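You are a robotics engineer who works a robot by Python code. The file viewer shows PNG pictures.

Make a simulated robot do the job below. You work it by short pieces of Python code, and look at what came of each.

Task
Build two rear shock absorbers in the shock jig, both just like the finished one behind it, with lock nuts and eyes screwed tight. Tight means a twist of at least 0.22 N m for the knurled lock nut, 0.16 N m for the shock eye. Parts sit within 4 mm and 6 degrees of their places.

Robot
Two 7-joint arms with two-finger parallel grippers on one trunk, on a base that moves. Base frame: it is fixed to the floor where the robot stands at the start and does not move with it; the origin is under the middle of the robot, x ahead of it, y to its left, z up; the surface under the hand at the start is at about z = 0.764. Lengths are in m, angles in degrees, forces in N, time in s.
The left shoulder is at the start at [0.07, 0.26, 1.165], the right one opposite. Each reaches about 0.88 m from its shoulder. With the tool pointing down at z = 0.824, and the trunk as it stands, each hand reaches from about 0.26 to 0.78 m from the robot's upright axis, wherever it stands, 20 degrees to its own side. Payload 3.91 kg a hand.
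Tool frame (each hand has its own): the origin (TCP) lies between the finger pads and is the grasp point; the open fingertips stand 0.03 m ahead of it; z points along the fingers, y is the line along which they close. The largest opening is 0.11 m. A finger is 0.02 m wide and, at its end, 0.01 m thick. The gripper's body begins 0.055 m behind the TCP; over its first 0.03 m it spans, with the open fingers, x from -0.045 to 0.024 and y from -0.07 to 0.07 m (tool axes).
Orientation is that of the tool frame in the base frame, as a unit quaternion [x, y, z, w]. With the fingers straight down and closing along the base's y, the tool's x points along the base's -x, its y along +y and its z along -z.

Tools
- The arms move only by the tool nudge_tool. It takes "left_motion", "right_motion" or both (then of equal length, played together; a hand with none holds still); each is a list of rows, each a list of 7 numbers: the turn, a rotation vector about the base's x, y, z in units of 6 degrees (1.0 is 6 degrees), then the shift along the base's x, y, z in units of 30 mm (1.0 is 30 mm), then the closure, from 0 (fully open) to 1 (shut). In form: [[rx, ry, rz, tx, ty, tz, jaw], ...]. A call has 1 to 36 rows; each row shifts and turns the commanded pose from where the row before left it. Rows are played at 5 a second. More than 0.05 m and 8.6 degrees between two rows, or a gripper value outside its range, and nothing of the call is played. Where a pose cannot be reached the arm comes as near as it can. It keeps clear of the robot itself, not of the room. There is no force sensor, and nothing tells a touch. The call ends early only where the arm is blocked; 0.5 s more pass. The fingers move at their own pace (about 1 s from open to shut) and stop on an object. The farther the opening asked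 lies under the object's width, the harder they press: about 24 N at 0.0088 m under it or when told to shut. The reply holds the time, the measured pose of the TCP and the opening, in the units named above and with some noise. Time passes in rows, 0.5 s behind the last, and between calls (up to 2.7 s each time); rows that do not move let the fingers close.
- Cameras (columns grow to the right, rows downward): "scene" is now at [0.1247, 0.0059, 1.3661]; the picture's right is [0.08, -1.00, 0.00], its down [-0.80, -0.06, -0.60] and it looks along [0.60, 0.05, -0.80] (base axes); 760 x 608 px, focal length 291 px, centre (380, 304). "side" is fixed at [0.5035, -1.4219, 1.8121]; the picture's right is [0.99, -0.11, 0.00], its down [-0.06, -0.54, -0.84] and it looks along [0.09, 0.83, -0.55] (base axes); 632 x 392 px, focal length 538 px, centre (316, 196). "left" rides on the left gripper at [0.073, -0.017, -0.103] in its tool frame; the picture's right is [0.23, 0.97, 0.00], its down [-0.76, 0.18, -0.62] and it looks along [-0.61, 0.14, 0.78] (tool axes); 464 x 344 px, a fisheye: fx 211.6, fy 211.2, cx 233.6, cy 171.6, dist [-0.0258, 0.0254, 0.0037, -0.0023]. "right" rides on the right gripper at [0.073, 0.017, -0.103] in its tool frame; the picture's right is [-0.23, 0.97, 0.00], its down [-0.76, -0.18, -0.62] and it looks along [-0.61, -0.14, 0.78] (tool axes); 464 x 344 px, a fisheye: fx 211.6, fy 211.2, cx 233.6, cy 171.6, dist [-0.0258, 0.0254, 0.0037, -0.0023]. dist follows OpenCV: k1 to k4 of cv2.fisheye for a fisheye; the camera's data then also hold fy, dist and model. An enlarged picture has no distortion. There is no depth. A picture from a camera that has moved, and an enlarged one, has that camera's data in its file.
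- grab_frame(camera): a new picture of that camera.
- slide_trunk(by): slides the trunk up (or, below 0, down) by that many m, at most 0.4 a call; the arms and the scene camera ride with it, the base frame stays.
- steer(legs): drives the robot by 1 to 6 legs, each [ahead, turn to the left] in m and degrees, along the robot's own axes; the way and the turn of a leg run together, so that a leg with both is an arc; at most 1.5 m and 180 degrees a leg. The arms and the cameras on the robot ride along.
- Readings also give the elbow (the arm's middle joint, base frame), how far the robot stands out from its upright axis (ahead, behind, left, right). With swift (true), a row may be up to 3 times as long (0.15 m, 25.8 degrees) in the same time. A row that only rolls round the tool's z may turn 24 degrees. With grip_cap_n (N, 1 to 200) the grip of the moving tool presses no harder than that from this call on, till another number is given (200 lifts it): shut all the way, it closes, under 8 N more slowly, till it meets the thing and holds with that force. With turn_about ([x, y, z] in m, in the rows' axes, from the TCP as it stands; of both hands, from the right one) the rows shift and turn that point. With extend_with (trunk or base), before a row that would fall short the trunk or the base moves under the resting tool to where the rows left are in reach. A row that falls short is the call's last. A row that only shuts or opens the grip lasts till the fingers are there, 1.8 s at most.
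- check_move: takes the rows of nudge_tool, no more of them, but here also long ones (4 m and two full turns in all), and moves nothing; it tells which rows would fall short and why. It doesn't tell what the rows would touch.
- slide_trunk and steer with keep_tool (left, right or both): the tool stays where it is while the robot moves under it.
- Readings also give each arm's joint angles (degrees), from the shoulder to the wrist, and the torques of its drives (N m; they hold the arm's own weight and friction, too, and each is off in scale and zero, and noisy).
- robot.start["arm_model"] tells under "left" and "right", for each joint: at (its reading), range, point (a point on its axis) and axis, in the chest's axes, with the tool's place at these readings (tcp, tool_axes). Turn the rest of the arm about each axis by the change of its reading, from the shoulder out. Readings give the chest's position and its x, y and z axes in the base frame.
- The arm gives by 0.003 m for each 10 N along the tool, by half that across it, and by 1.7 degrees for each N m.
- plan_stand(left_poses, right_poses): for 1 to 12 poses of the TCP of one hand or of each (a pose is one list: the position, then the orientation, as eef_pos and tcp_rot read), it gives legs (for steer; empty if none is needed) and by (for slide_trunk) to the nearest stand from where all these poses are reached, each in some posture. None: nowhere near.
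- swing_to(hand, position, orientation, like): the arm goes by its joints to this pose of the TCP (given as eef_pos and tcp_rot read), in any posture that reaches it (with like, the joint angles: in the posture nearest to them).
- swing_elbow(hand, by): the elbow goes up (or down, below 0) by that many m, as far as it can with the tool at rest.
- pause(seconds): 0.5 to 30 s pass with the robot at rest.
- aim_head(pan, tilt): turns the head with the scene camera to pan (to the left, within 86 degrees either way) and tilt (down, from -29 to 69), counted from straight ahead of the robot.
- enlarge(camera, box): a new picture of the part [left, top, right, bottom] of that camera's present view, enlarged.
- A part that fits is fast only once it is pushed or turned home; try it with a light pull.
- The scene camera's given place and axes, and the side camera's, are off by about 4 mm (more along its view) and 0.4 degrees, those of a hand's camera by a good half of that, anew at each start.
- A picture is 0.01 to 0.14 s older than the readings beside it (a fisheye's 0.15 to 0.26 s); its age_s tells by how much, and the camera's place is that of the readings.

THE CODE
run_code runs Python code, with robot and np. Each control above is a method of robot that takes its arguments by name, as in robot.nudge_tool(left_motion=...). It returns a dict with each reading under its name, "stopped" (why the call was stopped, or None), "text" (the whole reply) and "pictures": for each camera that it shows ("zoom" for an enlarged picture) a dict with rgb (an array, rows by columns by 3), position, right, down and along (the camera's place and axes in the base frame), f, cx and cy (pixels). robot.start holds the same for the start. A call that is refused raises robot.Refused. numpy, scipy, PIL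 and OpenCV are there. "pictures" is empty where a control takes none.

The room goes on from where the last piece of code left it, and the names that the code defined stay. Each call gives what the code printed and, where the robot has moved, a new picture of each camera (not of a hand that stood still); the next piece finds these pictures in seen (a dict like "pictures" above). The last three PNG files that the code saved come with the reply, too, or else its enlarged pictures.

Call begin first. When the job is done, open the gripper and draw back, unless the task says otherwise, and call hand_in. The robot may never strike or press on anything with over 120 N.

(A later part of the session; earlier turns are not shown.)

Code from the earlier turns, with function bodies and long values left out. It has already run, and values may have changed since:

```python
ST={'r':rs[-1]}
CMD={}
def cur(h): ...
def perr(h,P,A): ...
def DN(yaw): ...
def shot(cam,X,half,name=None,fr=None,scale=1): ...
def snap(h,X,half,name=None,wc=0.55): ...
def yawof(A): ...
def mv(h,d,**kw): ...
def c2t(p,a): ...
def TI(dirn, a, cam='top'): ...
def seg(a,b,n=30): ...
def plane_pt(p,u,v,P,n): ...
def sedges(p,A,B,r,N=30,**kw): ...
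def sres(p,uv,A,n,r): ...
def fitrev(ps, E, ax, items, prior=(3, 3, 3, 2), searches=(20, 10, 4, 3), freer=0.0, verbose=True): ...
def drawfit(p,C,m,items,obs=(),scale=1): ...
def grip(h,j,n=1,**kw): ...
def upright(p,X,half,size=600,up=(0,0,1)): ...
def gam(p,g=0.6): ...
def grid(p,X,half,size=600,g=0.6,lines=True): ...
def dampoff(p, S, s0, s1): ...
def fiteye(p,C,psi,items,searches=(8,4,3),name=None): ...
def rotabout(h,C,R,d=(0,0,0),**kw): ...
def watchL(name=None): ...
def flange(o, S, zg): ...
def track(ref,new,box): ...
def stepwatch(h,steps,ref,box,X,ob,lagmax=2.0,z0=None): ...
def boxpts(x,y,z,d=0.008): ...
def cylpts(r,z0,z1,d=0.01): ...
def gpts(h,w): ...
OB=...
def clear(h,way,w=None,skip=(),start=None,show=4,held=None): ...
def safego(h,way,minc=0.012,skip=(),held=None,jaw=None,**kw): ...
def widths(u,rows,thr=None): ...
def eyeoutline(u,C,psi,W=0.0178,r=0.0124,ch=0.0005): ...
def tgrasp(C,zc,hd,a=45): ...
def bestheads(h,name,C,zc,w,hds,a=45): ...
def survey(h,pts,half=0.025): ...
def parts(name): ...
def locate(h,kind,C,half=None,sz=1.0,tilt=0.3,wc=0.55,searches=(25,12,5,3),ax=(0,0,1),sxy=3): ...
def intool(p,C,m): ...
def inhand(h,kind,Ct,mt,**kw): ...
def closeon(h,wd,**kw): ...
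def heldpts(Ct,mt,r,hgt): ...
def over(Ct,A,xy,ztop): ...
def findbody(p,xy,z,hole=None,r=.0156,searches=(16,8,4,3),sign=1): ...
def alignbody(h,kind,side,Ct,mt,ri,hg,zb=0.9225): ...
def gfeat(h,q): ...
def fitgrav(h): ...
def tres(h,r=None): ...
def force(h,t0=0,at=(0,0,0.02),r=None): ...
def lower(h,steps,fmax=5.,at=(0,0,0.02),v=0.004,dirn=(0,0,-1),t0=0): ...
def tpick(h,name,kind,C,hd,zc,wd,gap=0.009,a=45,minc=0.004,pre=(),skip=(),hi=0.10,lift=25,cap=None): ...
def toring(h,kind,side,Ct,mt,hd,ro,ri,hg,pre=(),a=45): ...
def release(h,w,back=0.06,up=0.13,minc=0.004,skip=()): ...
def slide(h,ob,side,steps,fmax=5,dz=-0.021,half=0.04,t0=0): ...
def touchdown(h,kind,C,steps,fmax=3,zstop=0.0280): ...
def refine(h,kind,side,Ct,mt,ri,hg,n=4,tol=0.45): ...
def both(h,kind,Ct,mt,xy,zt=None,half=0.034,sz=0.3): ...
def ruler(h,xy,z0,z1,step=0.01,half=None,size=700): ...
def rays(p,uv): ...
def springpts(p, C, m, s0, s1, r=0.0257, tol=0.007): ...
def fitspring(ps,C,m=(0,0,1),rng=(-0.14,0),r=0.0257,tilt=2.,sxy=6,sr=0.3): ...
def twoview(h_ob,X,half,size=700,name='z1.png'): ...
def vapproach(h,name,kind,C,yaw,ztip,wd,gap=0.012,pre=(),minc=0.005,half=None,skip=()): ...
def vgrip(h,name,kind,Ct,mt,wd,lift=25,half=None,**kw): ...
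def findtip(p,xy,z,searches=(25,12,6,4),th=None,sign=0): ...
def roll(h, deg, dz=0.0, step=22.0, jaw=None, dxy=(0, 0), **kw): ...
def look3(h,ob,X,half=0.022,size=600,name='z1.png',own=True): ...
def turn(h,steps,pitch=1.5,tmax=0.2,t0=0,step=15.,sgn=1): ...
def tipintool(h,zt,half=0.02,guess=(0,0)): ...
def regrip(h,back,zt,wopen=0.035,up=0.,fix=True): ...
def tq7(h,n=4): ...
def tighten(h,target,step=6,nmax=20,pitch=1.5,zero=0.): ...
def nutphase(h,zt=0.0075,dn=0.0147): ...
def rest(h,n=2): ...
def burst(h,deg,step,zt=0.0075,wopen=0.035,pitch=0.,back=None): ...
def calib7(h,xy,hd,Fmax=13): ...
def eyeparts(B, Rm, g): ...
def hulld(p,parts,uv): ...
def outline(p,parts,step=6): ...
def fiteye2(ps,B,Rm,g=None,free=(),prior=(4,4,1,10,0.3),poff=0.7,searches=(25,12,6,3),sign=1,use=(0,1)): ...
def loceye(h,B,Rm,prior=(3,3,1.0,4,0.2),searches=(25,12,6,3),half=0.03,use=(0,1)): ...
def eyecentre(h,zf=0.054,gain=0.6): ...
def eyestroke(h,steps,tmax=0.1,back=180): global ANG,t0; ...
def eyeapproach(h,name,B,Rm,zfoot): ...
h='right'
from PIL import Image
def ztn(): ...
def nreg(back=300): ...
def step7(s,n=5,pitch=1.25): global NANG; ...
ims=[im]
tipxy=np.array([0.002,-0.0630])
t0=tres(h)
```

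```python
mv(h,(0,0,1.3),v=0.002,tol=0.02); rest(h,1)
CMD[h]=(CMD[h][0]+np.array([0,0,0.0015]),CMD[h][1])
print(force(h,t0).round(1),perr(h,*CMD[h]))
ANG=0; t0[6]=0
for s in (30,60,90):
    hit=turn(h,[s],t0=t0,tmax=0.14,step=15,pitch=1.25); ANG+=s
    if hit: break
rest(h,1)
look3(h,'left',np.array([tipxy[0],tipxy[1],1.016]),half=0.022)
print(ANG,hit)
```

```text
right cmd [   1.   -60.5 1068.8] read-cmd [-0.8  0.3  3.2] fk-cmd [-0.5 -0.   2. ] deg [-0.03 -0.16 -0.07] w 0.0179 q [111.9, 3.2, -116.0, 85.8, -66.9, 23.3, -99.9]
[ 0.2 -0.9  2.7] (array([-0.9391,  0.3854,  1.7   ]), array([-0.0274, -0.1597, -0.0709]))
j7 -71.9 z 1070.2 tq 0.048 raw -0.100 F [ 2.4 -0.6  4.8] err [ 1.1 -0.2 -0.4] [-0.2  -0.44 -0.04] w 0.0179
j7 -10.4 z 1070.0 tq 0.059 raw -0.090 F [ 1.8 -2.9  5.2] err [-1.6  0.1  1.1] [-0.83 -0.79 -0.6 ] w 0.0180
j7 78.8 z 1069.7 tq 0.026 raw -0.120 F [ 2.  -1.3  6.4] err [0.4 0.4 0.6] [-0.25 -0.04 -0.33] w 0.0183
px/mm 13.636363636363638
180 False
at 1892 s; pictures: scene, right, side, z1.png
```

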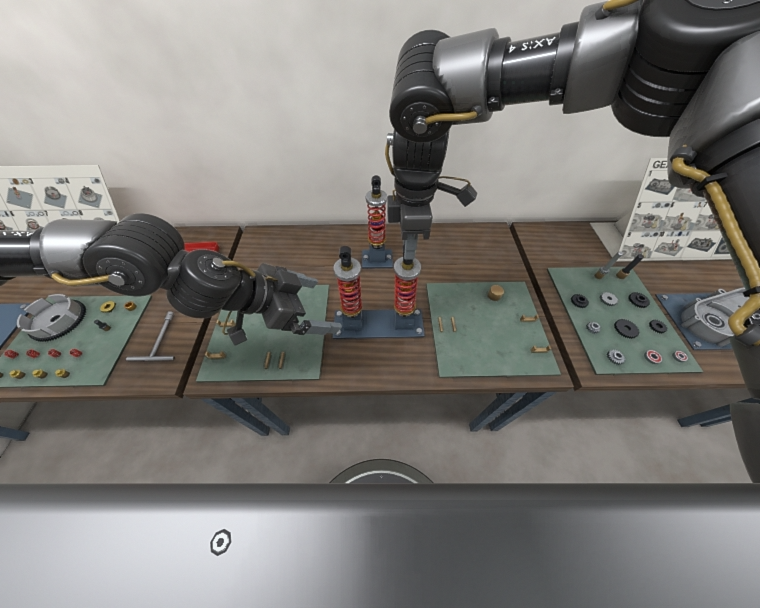

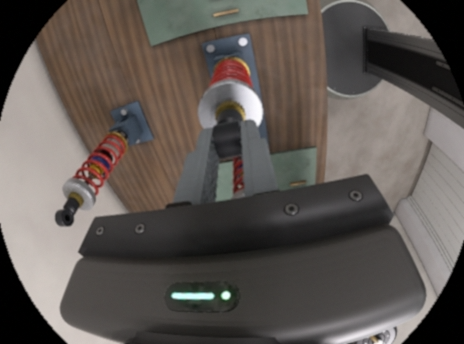

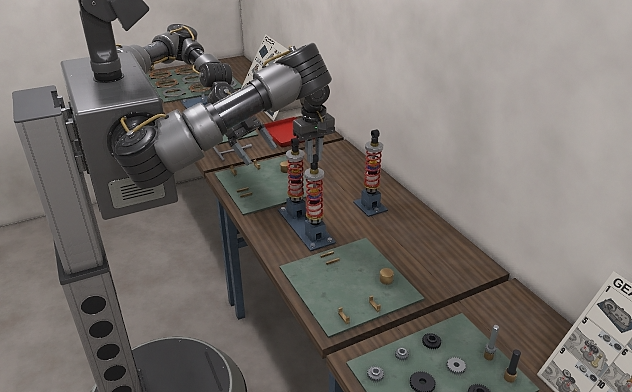

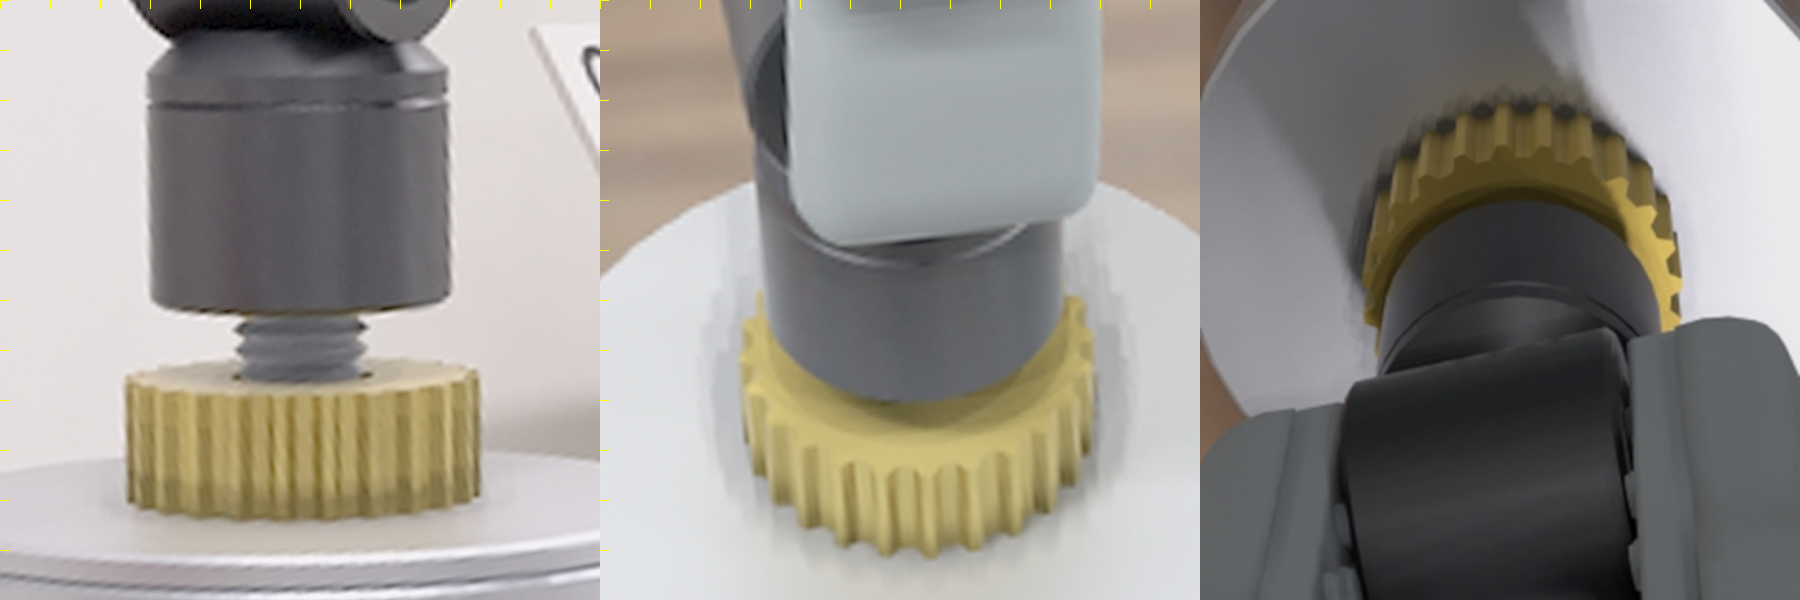

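```python
mv(h,(0,0,0.8),v=0.002)
for k in range(3):
    mv(h,(-0.35,-1.2,0),v=0.002); print(force(h,t0).round(1))
look3(h,'left',np.array([tipxy[0],tipxy[1]-0.002,0.97]),half=0.075,own=False,name='z2.png')
grip(h,1-0.038/0.11); roll(h,180,log=False); rest(h,1); eyecentre(h,gain=0.)
look3(h,'left',np.array([tipxy[0],tipxy[1]-0.002,1.03]),half=0.03)
```

```text
right cmd [   1.   -60.5 1070.5] read-cmd [ 0.5  0.4 -0.2] fk-cmd [ 0.8 -0.2  0.8] deg [-0.25 -0.04 -0.33] w 0.0183 q [110.7, 3.6, -113.6, 84.7, -69.9, 22.5, 78.8]
right cmd [   0.6  -61.7 1070.5] read-cmd [ 0.9  1.  -0.2] fk-cmd [ 0.6  0.9 -0.1] deg [ 0.09  0.07 -0.33] w 0.0183 q [110.6, 3.7, -113.6, 84.8, -69.8, 22.5, 78.7]
[ 1.2 -0.1  5. ]
right cmd [   0.3  -62.9 1070.5] read-cmd [1.1 0.6 1. ] fk-cmd [-0.   1.8  0.8] deg [ 0.07 -0.09 -0.33] w 0.0183 q [110.7, 4.0, -113.4, 85.4, -69.7, 22.2, 79.0]
[ 1.3 -0.1  4.8]
right cmd [  -0.1  -64.1 1070.5] read-cmd [-0.8  1.3 -0.6] fk-cmd [0.1 1.3 0.3] deg [ 0.32 -0.05 -0.17] w 0.0183 q [110.6, 4.5, -113.2, 85.9, -69.6, 21.9, 79.0]
[2.2 1.1 1.6]
px/mm 4.0
right width 0.038
eye foot [   0.39  -61.9  1016.25] heading -178.75 tilt [0.32 0.08] {} inl 0.95 99
   in tool [ 2.06  0.47 54.01] twist 0.10
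px/mm 10.0
at 1899 s; pictures: scene, right, side, z2.png, z1.png
```

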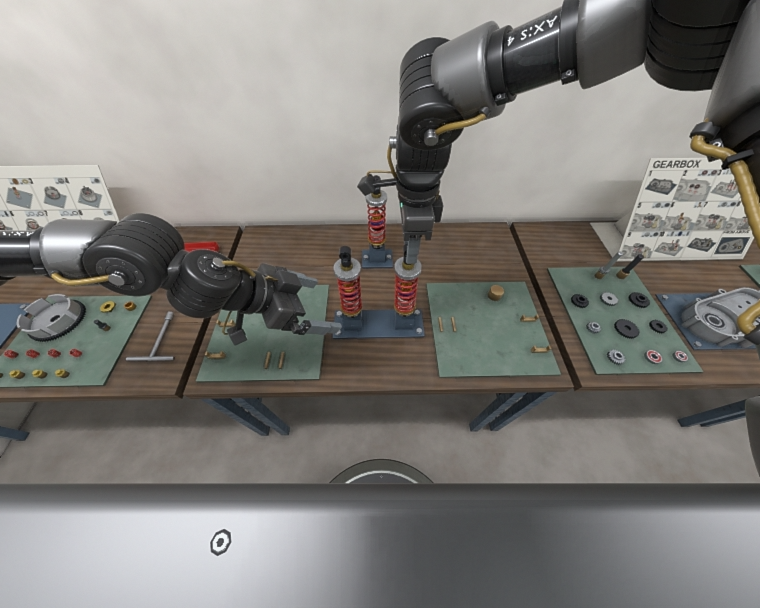

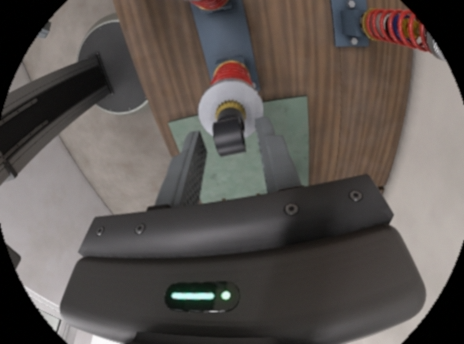

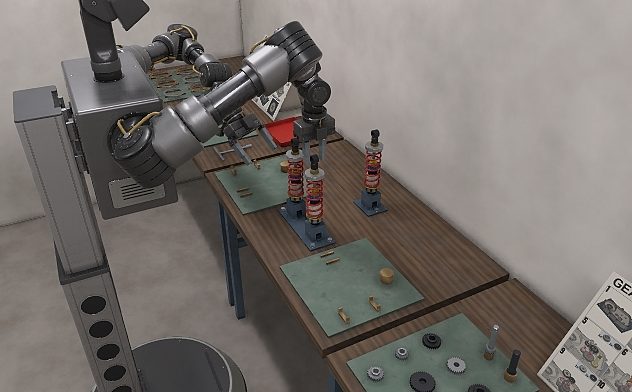

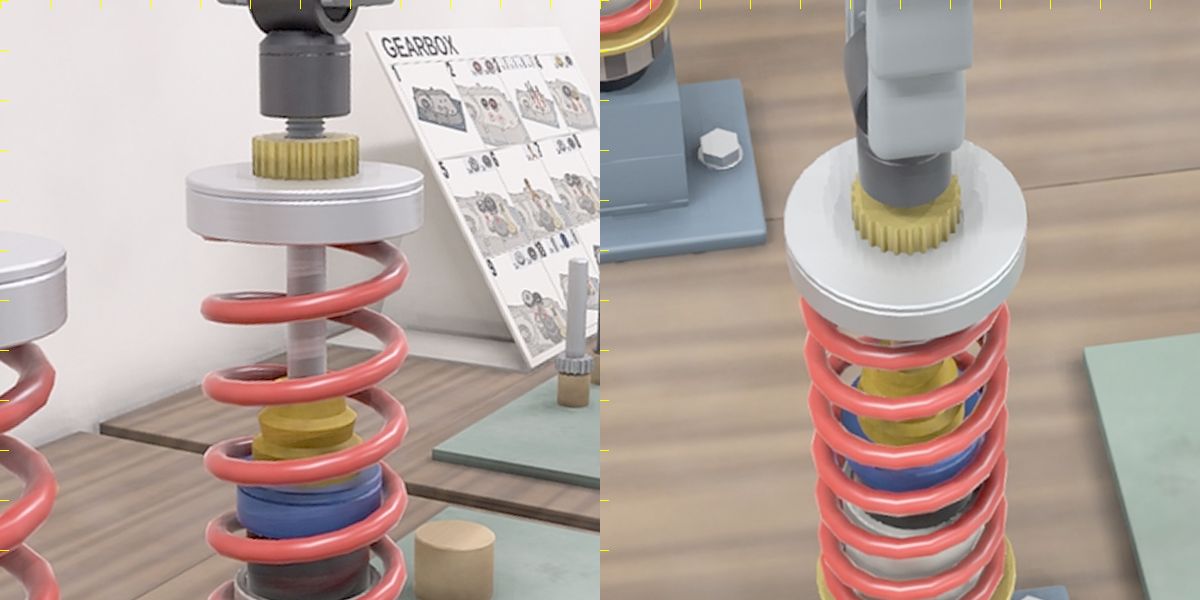

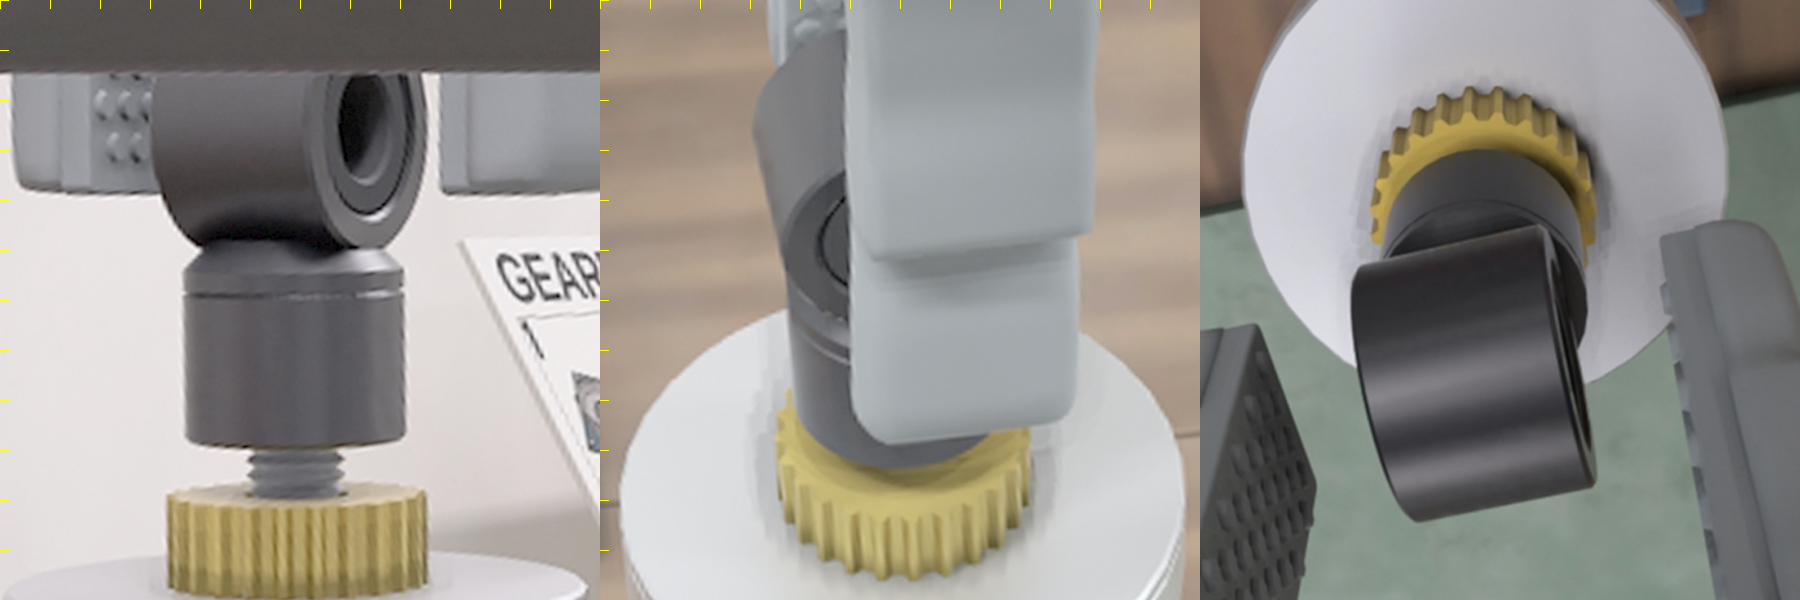

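```python
mv(h,(0.4,1.3,0),quiet=True)
for k in range(6):
    hit=eyestroke(h,[90,90],tmax=0.16)
    print('ANG',ANG)
    if hit: break
look3(h,'left',np.array([tipxy[0],tipxy[1],1.02]),half=0.03)
```

```text
right width 0.0238
right width 0.0178
j7 -11.2 z 1070.2 tq -0.042 raw -0.190 F [ 0.7 -2.4  0.2] err [ 0.6  1.1 -1.6] [-0.66 -0.47 -0.35] w 0.0178
j7 78.9 z 1069.9 tq -0.075 raw -0.220 F [ 0.4 -1.5  3.7] err [ 1.5  1.2 -0.3] [-0.12 -0.23 -0.23] w 0.0178
right width 0.0379
eye foot [   1.2   -63.2  1015.42] heading -178.85 tilt [0.24 0.01] {} inl 0.96 100
   in tool [ 0.09  0.81 53.38] twist -0.04
ANG 360
right width 0.0236
right width 0.018
j7 -11.3 z 1069.5 tq 0.058 raw -0.090 F [ 0.7 -1.2  1.3] err [ 1.2  0.8 -1.5] [-0.57 -0.6  -0.24] w 0.0180
j7 78.1 z 1069.2 tq 0.016 raw -0.130 F [-0.2 -1.1  2.1] err [ 1.   0.9 -0.8] [-0.25 -0.04  0.09] w 0.0180
right width 0.0379
eye foot [   1.58  -63.38 1014.54] heading -178.45 tilt [ 0.15 -0.02] {} inl 0.96 96
   in tool [-0.72  1.27 53.06] twist 0.28
ANG 540
right width 0.024
right width 0.0181
j7 -10.0 z 1068.9 tq 0.068 raw -0.080 F [ 1.1 -2.1  2.2] err [-0.2  0.6 -2.1] [-0.77 -0.45 -0.24] w 0.0181
j7 78.3 z 1068.6 tq 0.015 raw -0.130 F [ 1.7 -0.8  2.8] err [-1.   0.4 -2.9] [-0.4  -0.42 -0.48] w 0.0181
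right width 0.0376
eye foot [   0.64  -62.37 1014.27] heading -178.96 tilt [ 0.17 -0.  ] {} inl 0.97 99
   in tool [-0.13  0.73 52.94] twist -0.19
ANG 720
right width 0.024
right width 0.0179
j7 -10.9 z 1068.3 tq -0.062 raw -0.210 F [ 0.7 -1.8  2.9] err [ 0.4 -0.9 -2.9] [-0.55 -0.49 -0.6 ] w 0.0179
j7 79.0 z 1068.0 tq 0.025 raw -0.120 F [ 0.9 -1.3  6.8] err [ 0.8  0.5 -2.4] [-0.19 -0.13 -0.07] w 0.0179
right width 0.0379
eye foot [   1.52  -63.87 1013.59] heading -178.58 tilt [ 0.17 -0.04] {} inl 0.96 99
   in tool [-1.23  0.5  52.77] twist 0.15
ANG 900
right width 0.024
right width 0.0179
j7 -11.1 z 1067.7 tq 0.088 raw -0.060 F [ 1.9 -1.5  2.5] err [ 1.   0.1 -3.1] [-0.7  -0.69 -0.46] w 0.0179
j7 78.5 z 1067.4 tq 0.016 raw -0.130 F [ 2.  -0.9  3.4] err [-0.2  0.5 -3. ] [-0.25 -0.04 -0.48] w 0.0179
right width 0.0376
eye foot [   1.5   -63.82 1012.57] heading -178.53 tilt [-0.08 -0.04] {} inl 0.84 98
   in tool [-1.17  1.01 52.69] twist 0.20
ANG 1080
right width 0.024
right width 0.018
j7 -10.1 z 1067.0 tq -0.041 raw -0.190 F [ 2.1 -2.5  3.1] err [ 0.8  0.5 -4.5] [-0.7  -0.69 -0.13] w 0.0182
j7 78.2 z 1066.7 tq -0.005 raw -0.150 F [ 0.3 -1.6  3.6] err [ 1.   0.2 -5. ] [-0.19 -0.13 -0.48] w 0.0181
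right width 0.038
eye foot [   1.31  -64.59 1010.45] heading -177.93 tilt [-0.7 -0.1] {} inl 0.90 84
   in tool [-2.21  0.83 53.66] twist 0.91
ANG 1260
px/mm 10.0
at 1952 s; pictures: scene, right, side, z1.png
```

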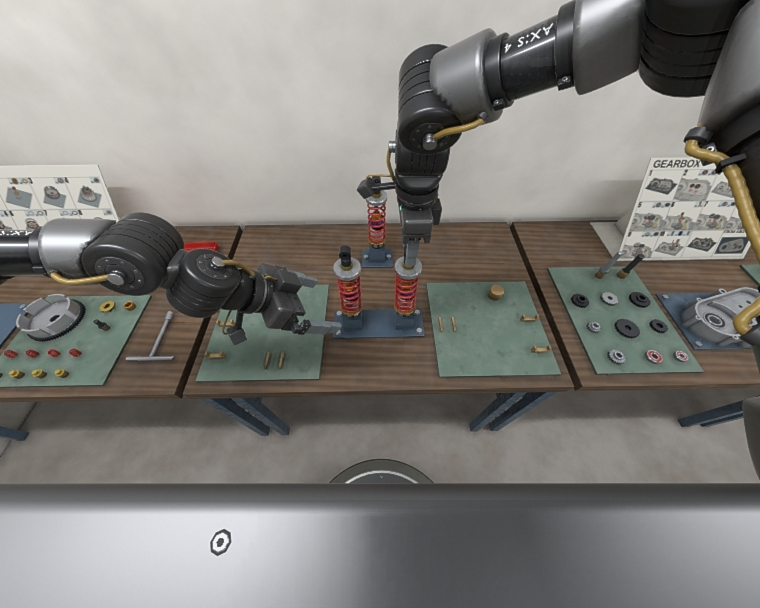

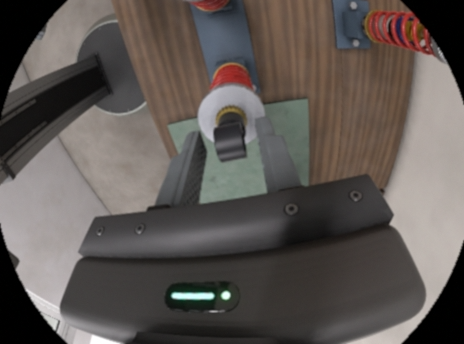

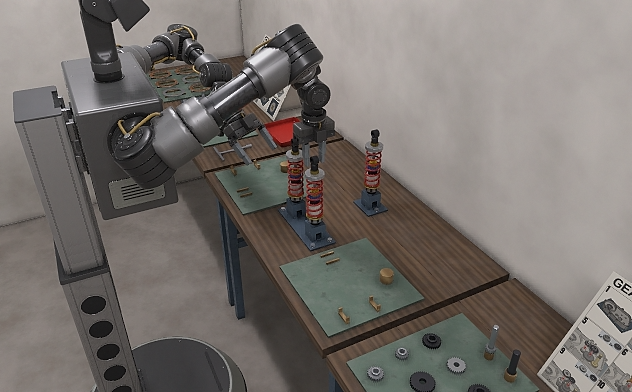

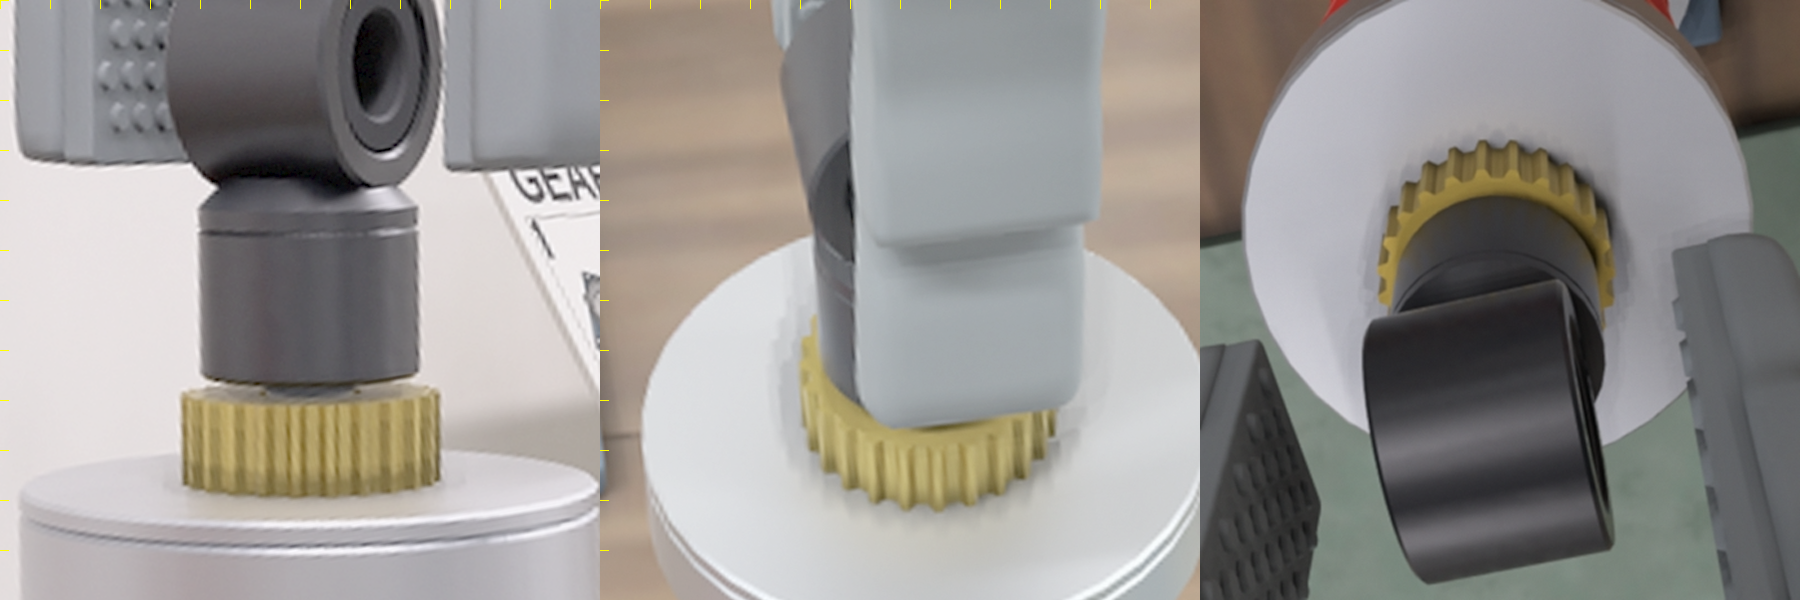

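```python
CMD[h]=(CMD[h][0]+np.array([0,0,-0.003]),CMD[h][1])
mv(h,(0.3,-0.5,3.0),v=0.003); rest(h,1)
grip(h,1-0.024/0.11); grip(h,1.0,2); t0=tres(h); t0[6]=0
NANG=ANG
for s in [60,40,20,15,10,8,7,5,5,4]:
    a=step7(s,n=4)
    if a>0.2: break
if a<=0.2:
    for k in range(12):
        a=step7(1.5,n=4)
        if a>0.27: break
look3(h,'left',np.array([tipxy[0],tipxy[1],1.02]),half=0.03)
print(yawof(CMD[h][1]),yawof(cur(h)[1]))
```

```text
right cmd [   0.6  -63.3 1066.7] read-cmd [-0.4  1.8 -1.9] fk-cmd [-0.6 -0.2 -1.9] deg [-0.05 -0.32 -0.33] w 0.038 q [117.9, 0.5, -127.8, 89.0, -52.9, 28.2, -93.7]
right width 0.0238
right width 0.0179
ang 1320.0 j7 -39.3 tq -0.048 F [ 1.6 -1.2 -0.2] yawerr -0.04 w 0.0179
ang 1360.0 j7 -1.4 tq -0.048 F [-0.  -2.  -3.4] yawerr -0.21 w 0.0179
ang 1380.0 j7 18.0 tq 0.003 F [-1.1 -2.1 -6. ] yawerr -0.18 w 0.0179
ang 1395.0 j7 33.9 tq -0.061 F [ 0.  -1.3 -2.2] yawerr -0.12 w 0.0179
ang 1405.0 j7 43.0 tq -0.031 F [-0.3 -1.3 -2. ] yawerr -0.13 w 0.0179
ang 1413.0 j7 52.0 tq 0.002 F [-0.8 -0.6 -2.6] yawerr -0.25 w 0.0179
ang 1420.0 j7 58.2 tq 0.057 F [-0.   0.1 -8.6] yawerr 0.21 w 0.0179
ang 1425.0 j7 63.1 tq 0.151 F [ 0.8  0.6 -5.9] yawerr 0.04 w 0.0179
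ang 1430.0 j7 67.6 tq 0.239 F [ 0.8  0.5 -7.3] yawerr 0.27 w 0.0179
px/mm 10.0
-78.5000000000002 -78.2303112644917
at 1974 s; pictures: scene, right, side, z1.png
```

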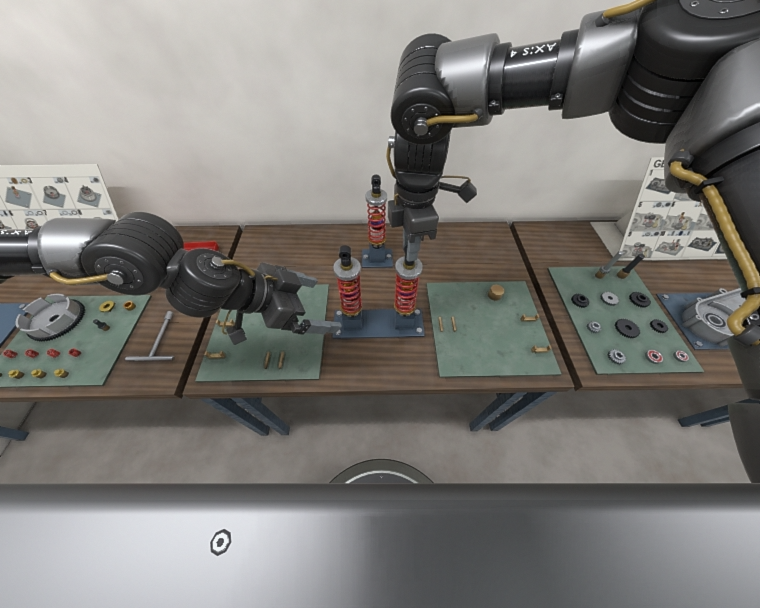

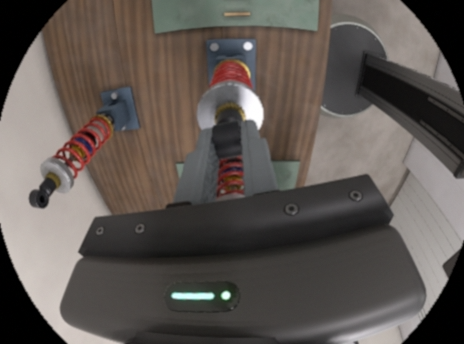

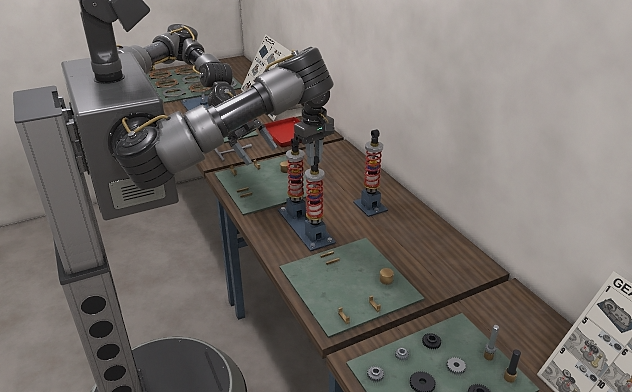

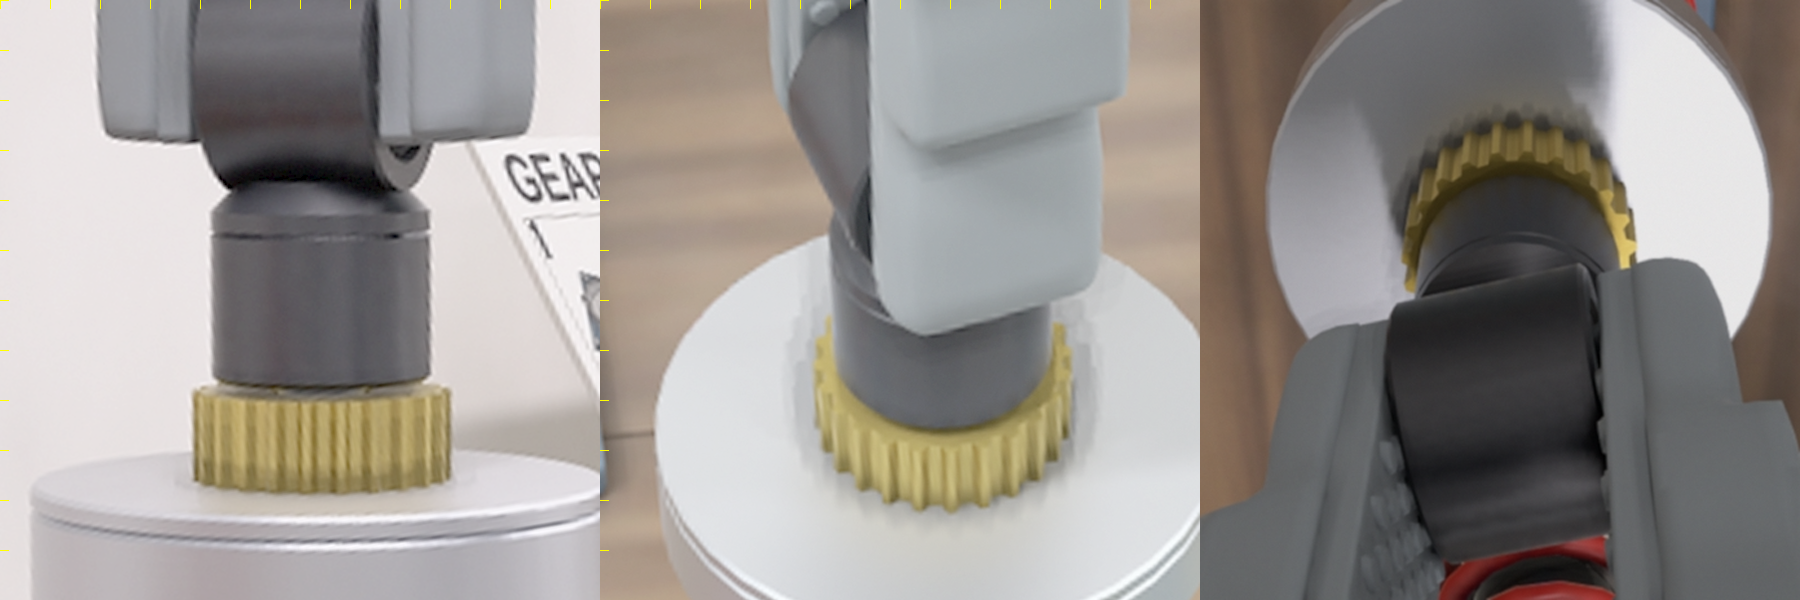

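```python
mv(h,(0,0,-1.2),v=0.002); print(force(h,t0).round(1),tq7(h,4))
for k in range(8):
    a=step7(1.5,n=4)
    if a>0.31: break
look3(h,'left',np.array([tipxy[0],tipxy[1],1.02]),half=0.03)
print(yawof(CMD[h][1]),yawof(cur(h)[1]))
```

```text
right cmd [   0.6  -63.3 1064.9] read-cmd [-0.5 -0.5 -0.6] fk-cmd [ 1.   0.4 -0.6] deg [-0.32  0.03  0.27] w 0.0179 q [109.4, 4.0, -112.1, 84.6, -71.6, 21.2, 67.5]
[0.8 0.1 0.4] 0.2083089227827462
ang 1431.5 j7 69.6 tq 0.241 F [0.4 0.4 2.6] yawerr 0.33 w 0.0179
ang 1433.0 j7 71.0 tq 0.241 F [0.3 0.4 3.4] yawerr 0.24 w 0.0179
ang 1434.5 j7 72.6 tq 0.303 F [ 0.7 -0.3  3.9] yawerr -0.01 w 0.0179
ang 1436.0 j7 73.8 tq 0.315 F [0.7 0.2 3.6] yawerr 0.41 w 0.0179
px/mm 10.0
-84.5000000000002 -84.08714236760969
at 1984 s; pictures: scene, right, side, z1.png
```

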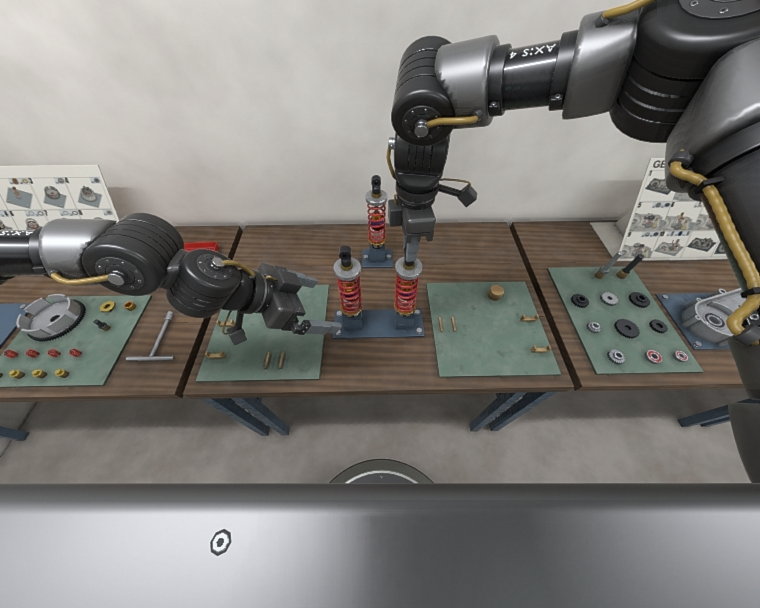

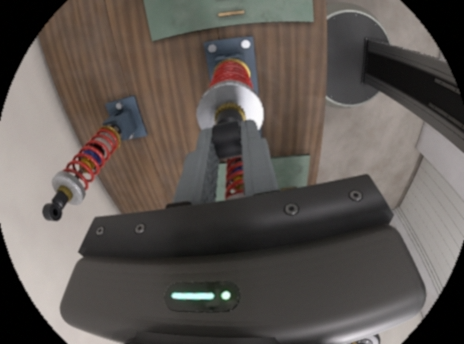

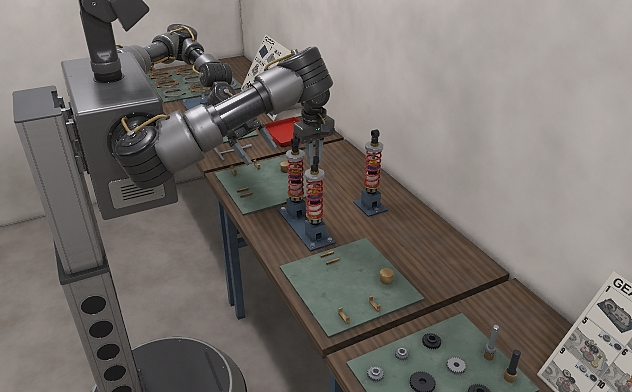

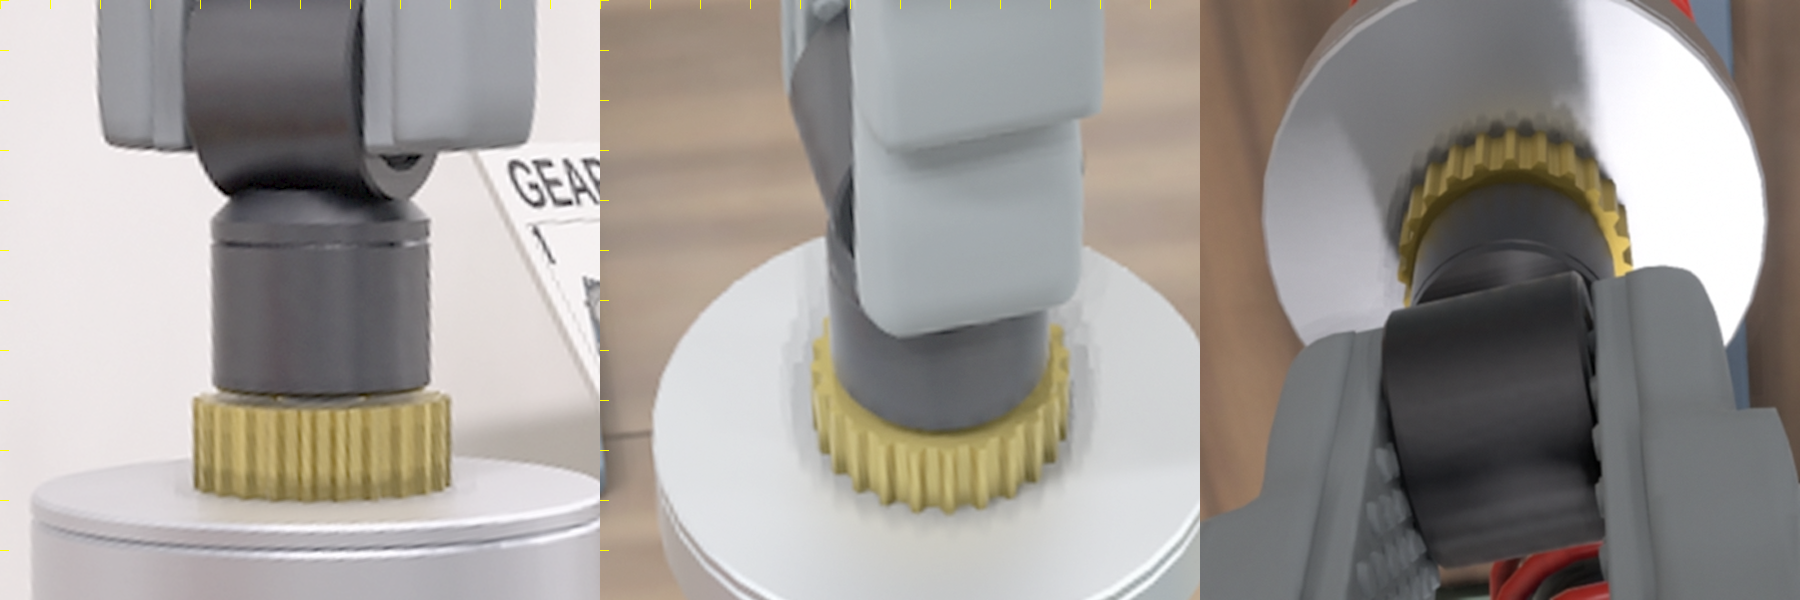

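```python
for k in range(4):
    a=step7(1.5,n=4)
    if a>0.46 or ST['r'][h+'_grip_width']>0.0188: break
print(yawof(CMD[h][1]),yawof(cur(h)[1]))
look3(h,'left',np.array([tipxy[0],tipxy[1],1.02]),half=0.03)
```

```text
ang 1437.5 j7 75.2 tq 0.280 F [ 0.7 -0.   3.8] yawerr 0.42 w 0.0179
ang 1439.0 j7 76.7 tq 0.305 F [ 0.5 -0.7  3.1] yawerr 0.33 w 0.0179
ang 1440.5 j7 77.9 tq 0.268 F [ 1.9 -0.1  4.4] yawerr 0.17 w 0.0179
ang 1442.0 j7 78.8 tq 0.538 F [ 1.  -0.1  3. ] yawerr 0.85 w 0.0180
-90.5000000000002 -89.65144736431469
px/mm 10.0
at 1991 s; pictures: scene, right, side, z1.png
```

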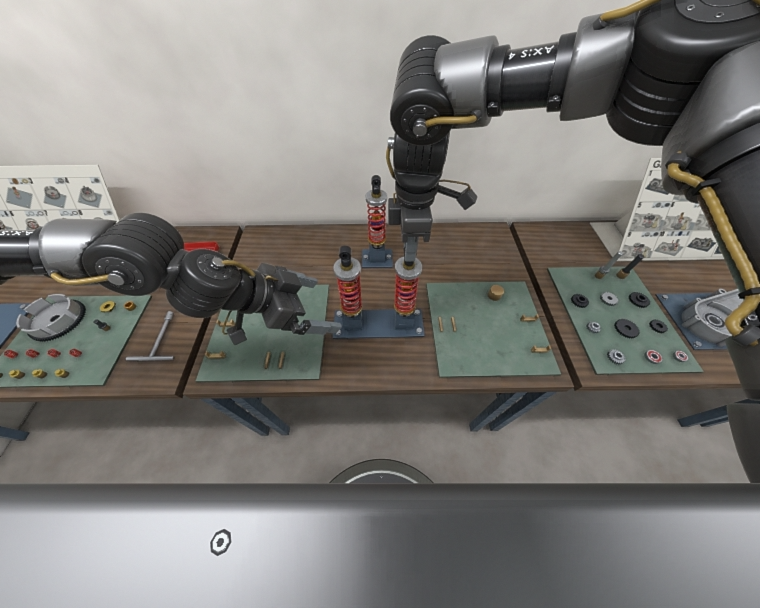

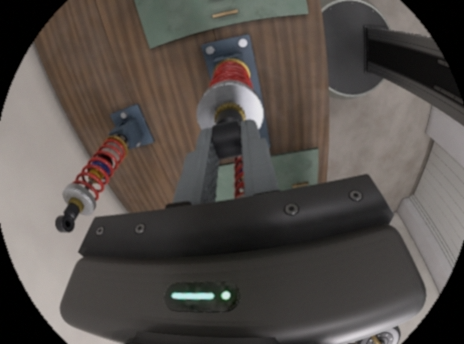

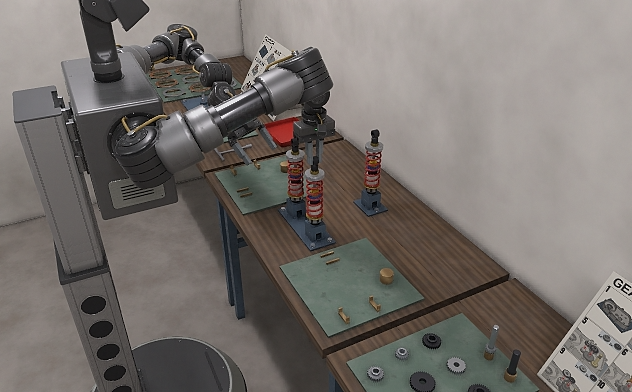

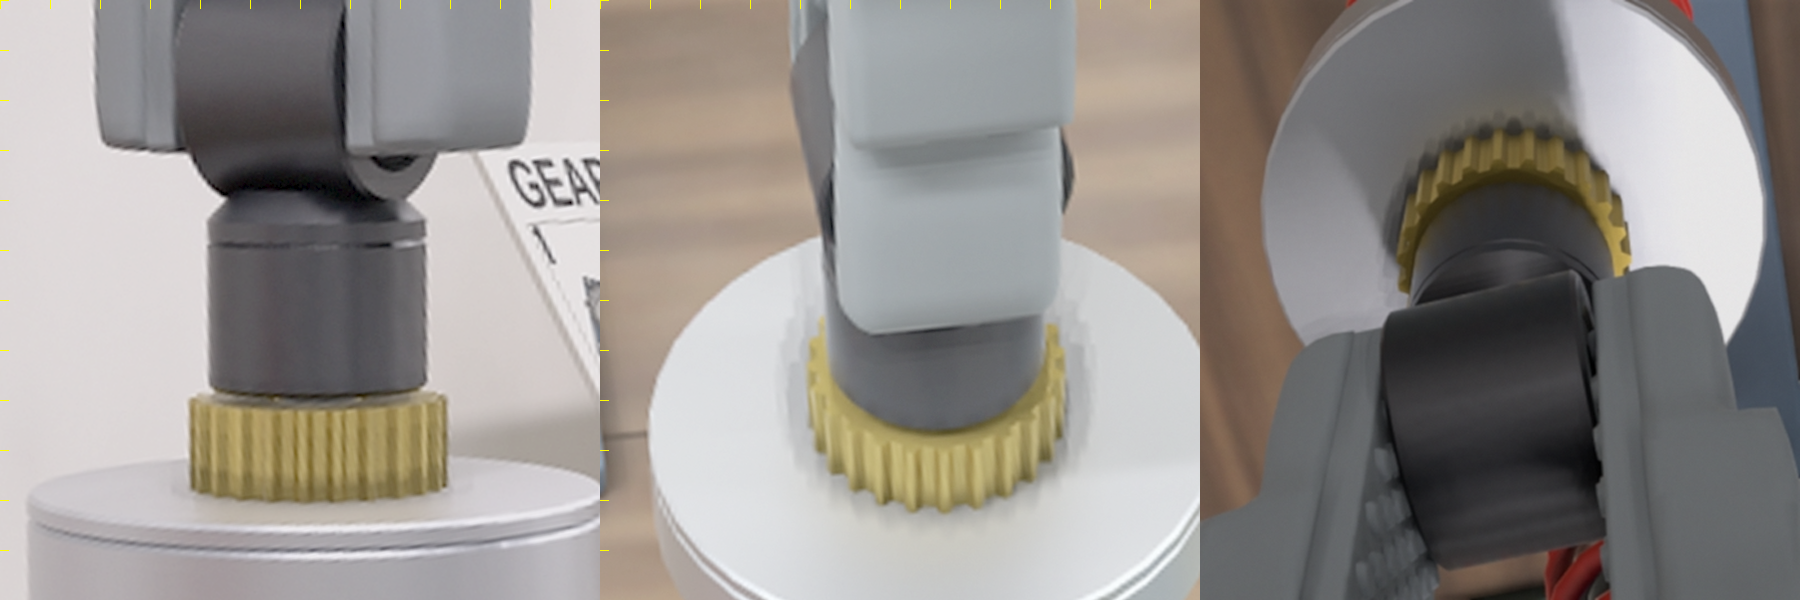

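```python
roll(h,1.3,log=False); print(tq7(h,3))
mv(h,(0,0,0.6),v=0.002,quiet=True)
grip(h,1-0.026/0.11); grip(h,1-0.045/0.11); rest(h,1)
eyecentre(h,gain=0.)
mv(h,(0,0,62),v=0.02); rest(h,1)
OB['eyeR']=(0.0016,-0.065,0.0155,1.055)
look3(h,'left',np.array([tipxy[0],tipxy[1],1.01]),half=0.05)
```

```text
0.26185684432879947
right width 0.0261
right width 0.045
eye foot [   1.96  -62.72 1011.02] heading 1.65 tilt [-0.15 -0.  ] {} inl 0.87 93
   in tool [-0.12 -1.14 53.98] twist 1.37
right cmd [   0.6  -63.3 1127.5] read-cmd [ 0.8  0.2 -1.7] fk-cmd [ 1.2 -1.1 -2. ] deg [-0.41 -0.01 -0.61] w 0.045 q [116.8, 3.7, -112.9, 84.1, -72.2, 28.6, 78.2]
px/mm 6.0
at 1997 s; pictures: scene, right, side, z1.png
```

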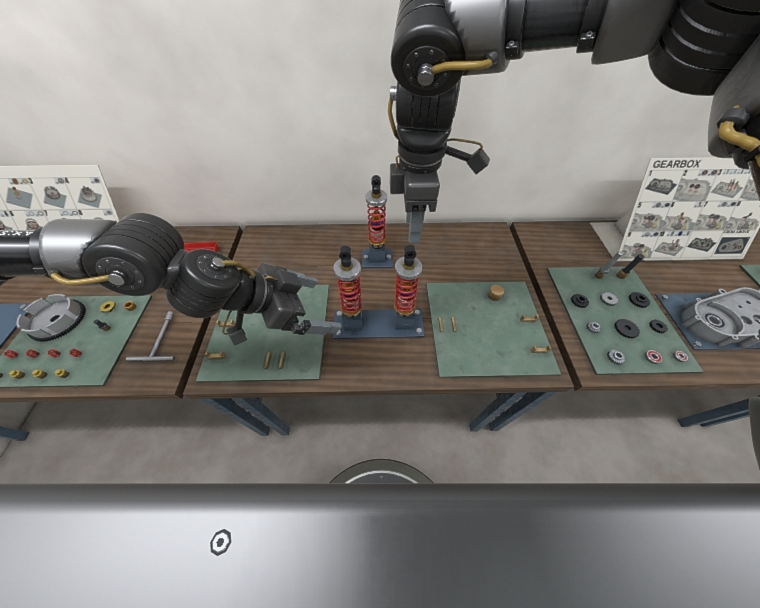

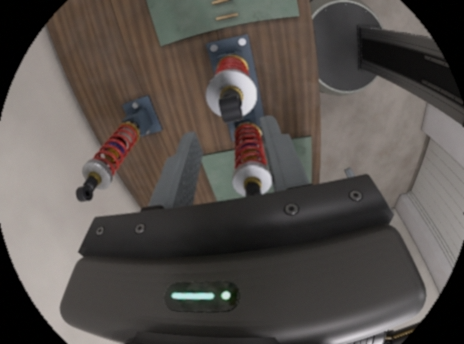

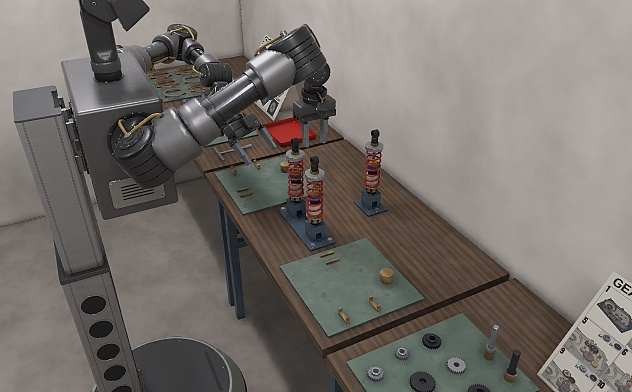

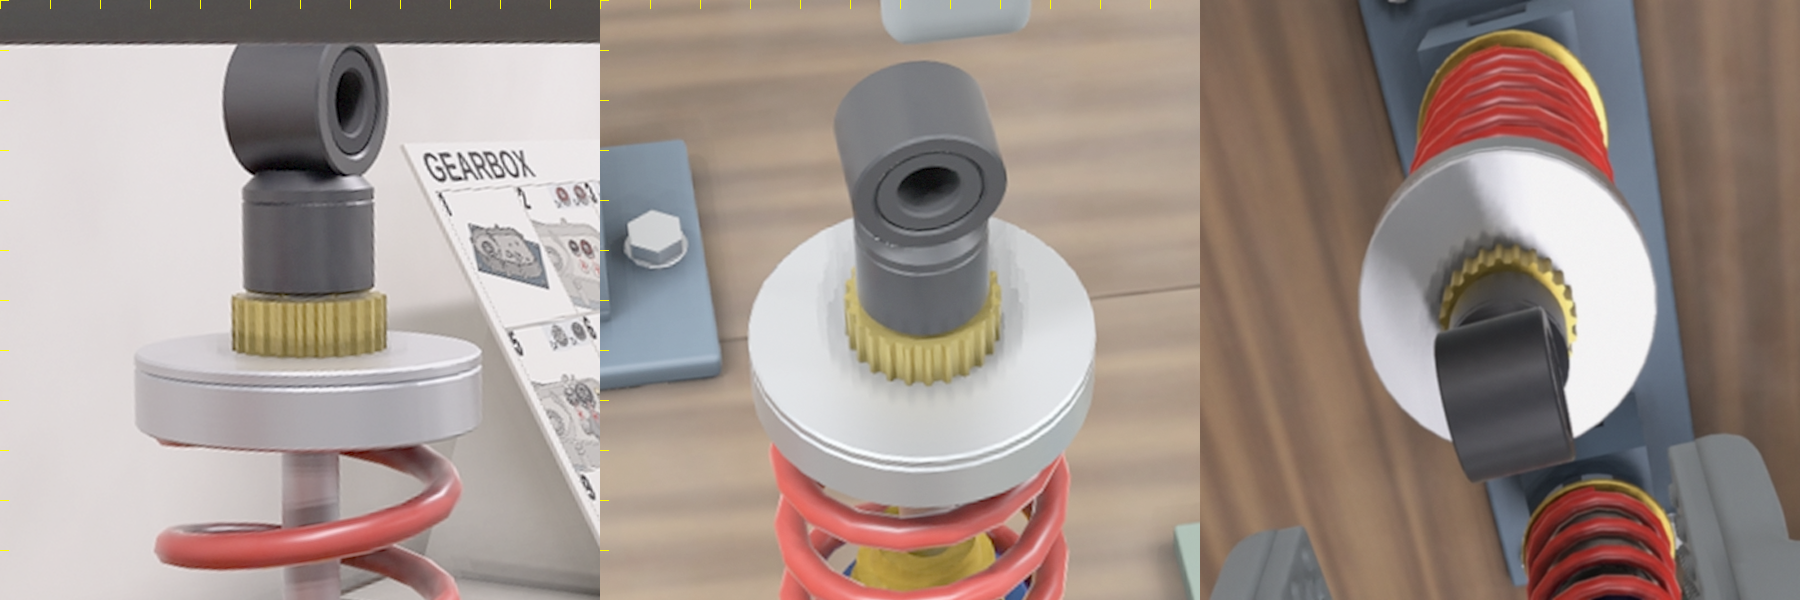

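```python
import datetime; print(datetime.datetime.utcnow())
safego(h,[(np.array([-0.05,-0.2,1.14]),DN(-60)),(np.array([-0.12,-0.32,1.12]),DN(-30))],minc=0.012)
grip(h,0.0,1)
PL=CMD['left'][0]; AL=CMD['left'][1]
safego('left',[(PL+np.array([-0.03,0.05,0.0]),AL),(np.array([-0.16,0.20,1.0]),TI(-45,45,'low'))],minc=0.012)
rest('left',2)
ims=[]
for xy in ((0.0016,0.071),(0.0016,-0.066),(0.255,0.002)):
    X=np.array([xy[0],xy[1],0.925])
    p=snap('left',X,0.145); ims.append(grid(p,X,0.145,size=900,lines=False))
def rgbof(x): return x['rgb'] if isinstance(x,dict) else x
W=np.concatenate([rgbof(i)[:,250:650] for i in ims],1)
Image.fromarray(W.astype(np.uint8)).save('z1.png')
ims=[]
for xy in ((0.0016,0.071),(0.0016,-0.066),(0.255,0.002)):
    X=np.array([xy[0],xy[1],0.925])
    p=shot('side',X,0.15); ims.append(grid(p,X,0.14,size=900,lines=False))
W=np.concatenate([rgbof(i)[:,250:650] for i in ims],1)
Image.fromarray(W.astype(np.uint8)).save('z2.png')
```

```text
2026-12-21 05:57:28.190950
clear: finger-eyeR 43, finger-rodR 73, finger-nutR2 89
right cmd [-120. -320. 1120.] read-cmd [-0.4 -2.  -0.4] fk-cmd [-1.3 -0.7 -0.7] deg [-0.1   0.05 -0.4 ] w 0.045 q [130.7, 44.4, -124.9, 125.3, -70.5, 20.3, 14.8]
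right width 0.1095
clear: finger-capL 40, finger-sprL 43, finger-eyeL 55
NOT MOVED left hand would fall short: row 4 (row 4: joint 4 at its end (1 is at the shoulder); short by 0.019 m and 8.0 degrees; the last pose is in reach with the trunk moved by 0.05 m; with extend_with the robot looks for a place from which the rows are in reach)
Traceback (most recent call last):
  File "code271", line 5, in <module>
    safego('left',[(PL+np.array([-0.03,0.05,0.0]),AL),(np.array([-0.16,0.20,1.0]),TI(-45,45,'low'))],minc=0.012)
    ~~~~~~^^^^^^^^^^^^^^^^^^^^^^^^^^^^^^^^^^^^^^^^^^^^^^^^^^^^^^^^^^^^^^^^^^^^^^^^^^^^^^^^^^^^^^^^^^^^^^^^^^^^^^
  File "code55", line 10, in safego
    if 'every' not in t or c<minc: print('NOT MOVED',t); raise Short()
                                                         ^^^^^^^^^^^^^
Short
at 2001 s; pictures: scene, right, side
```

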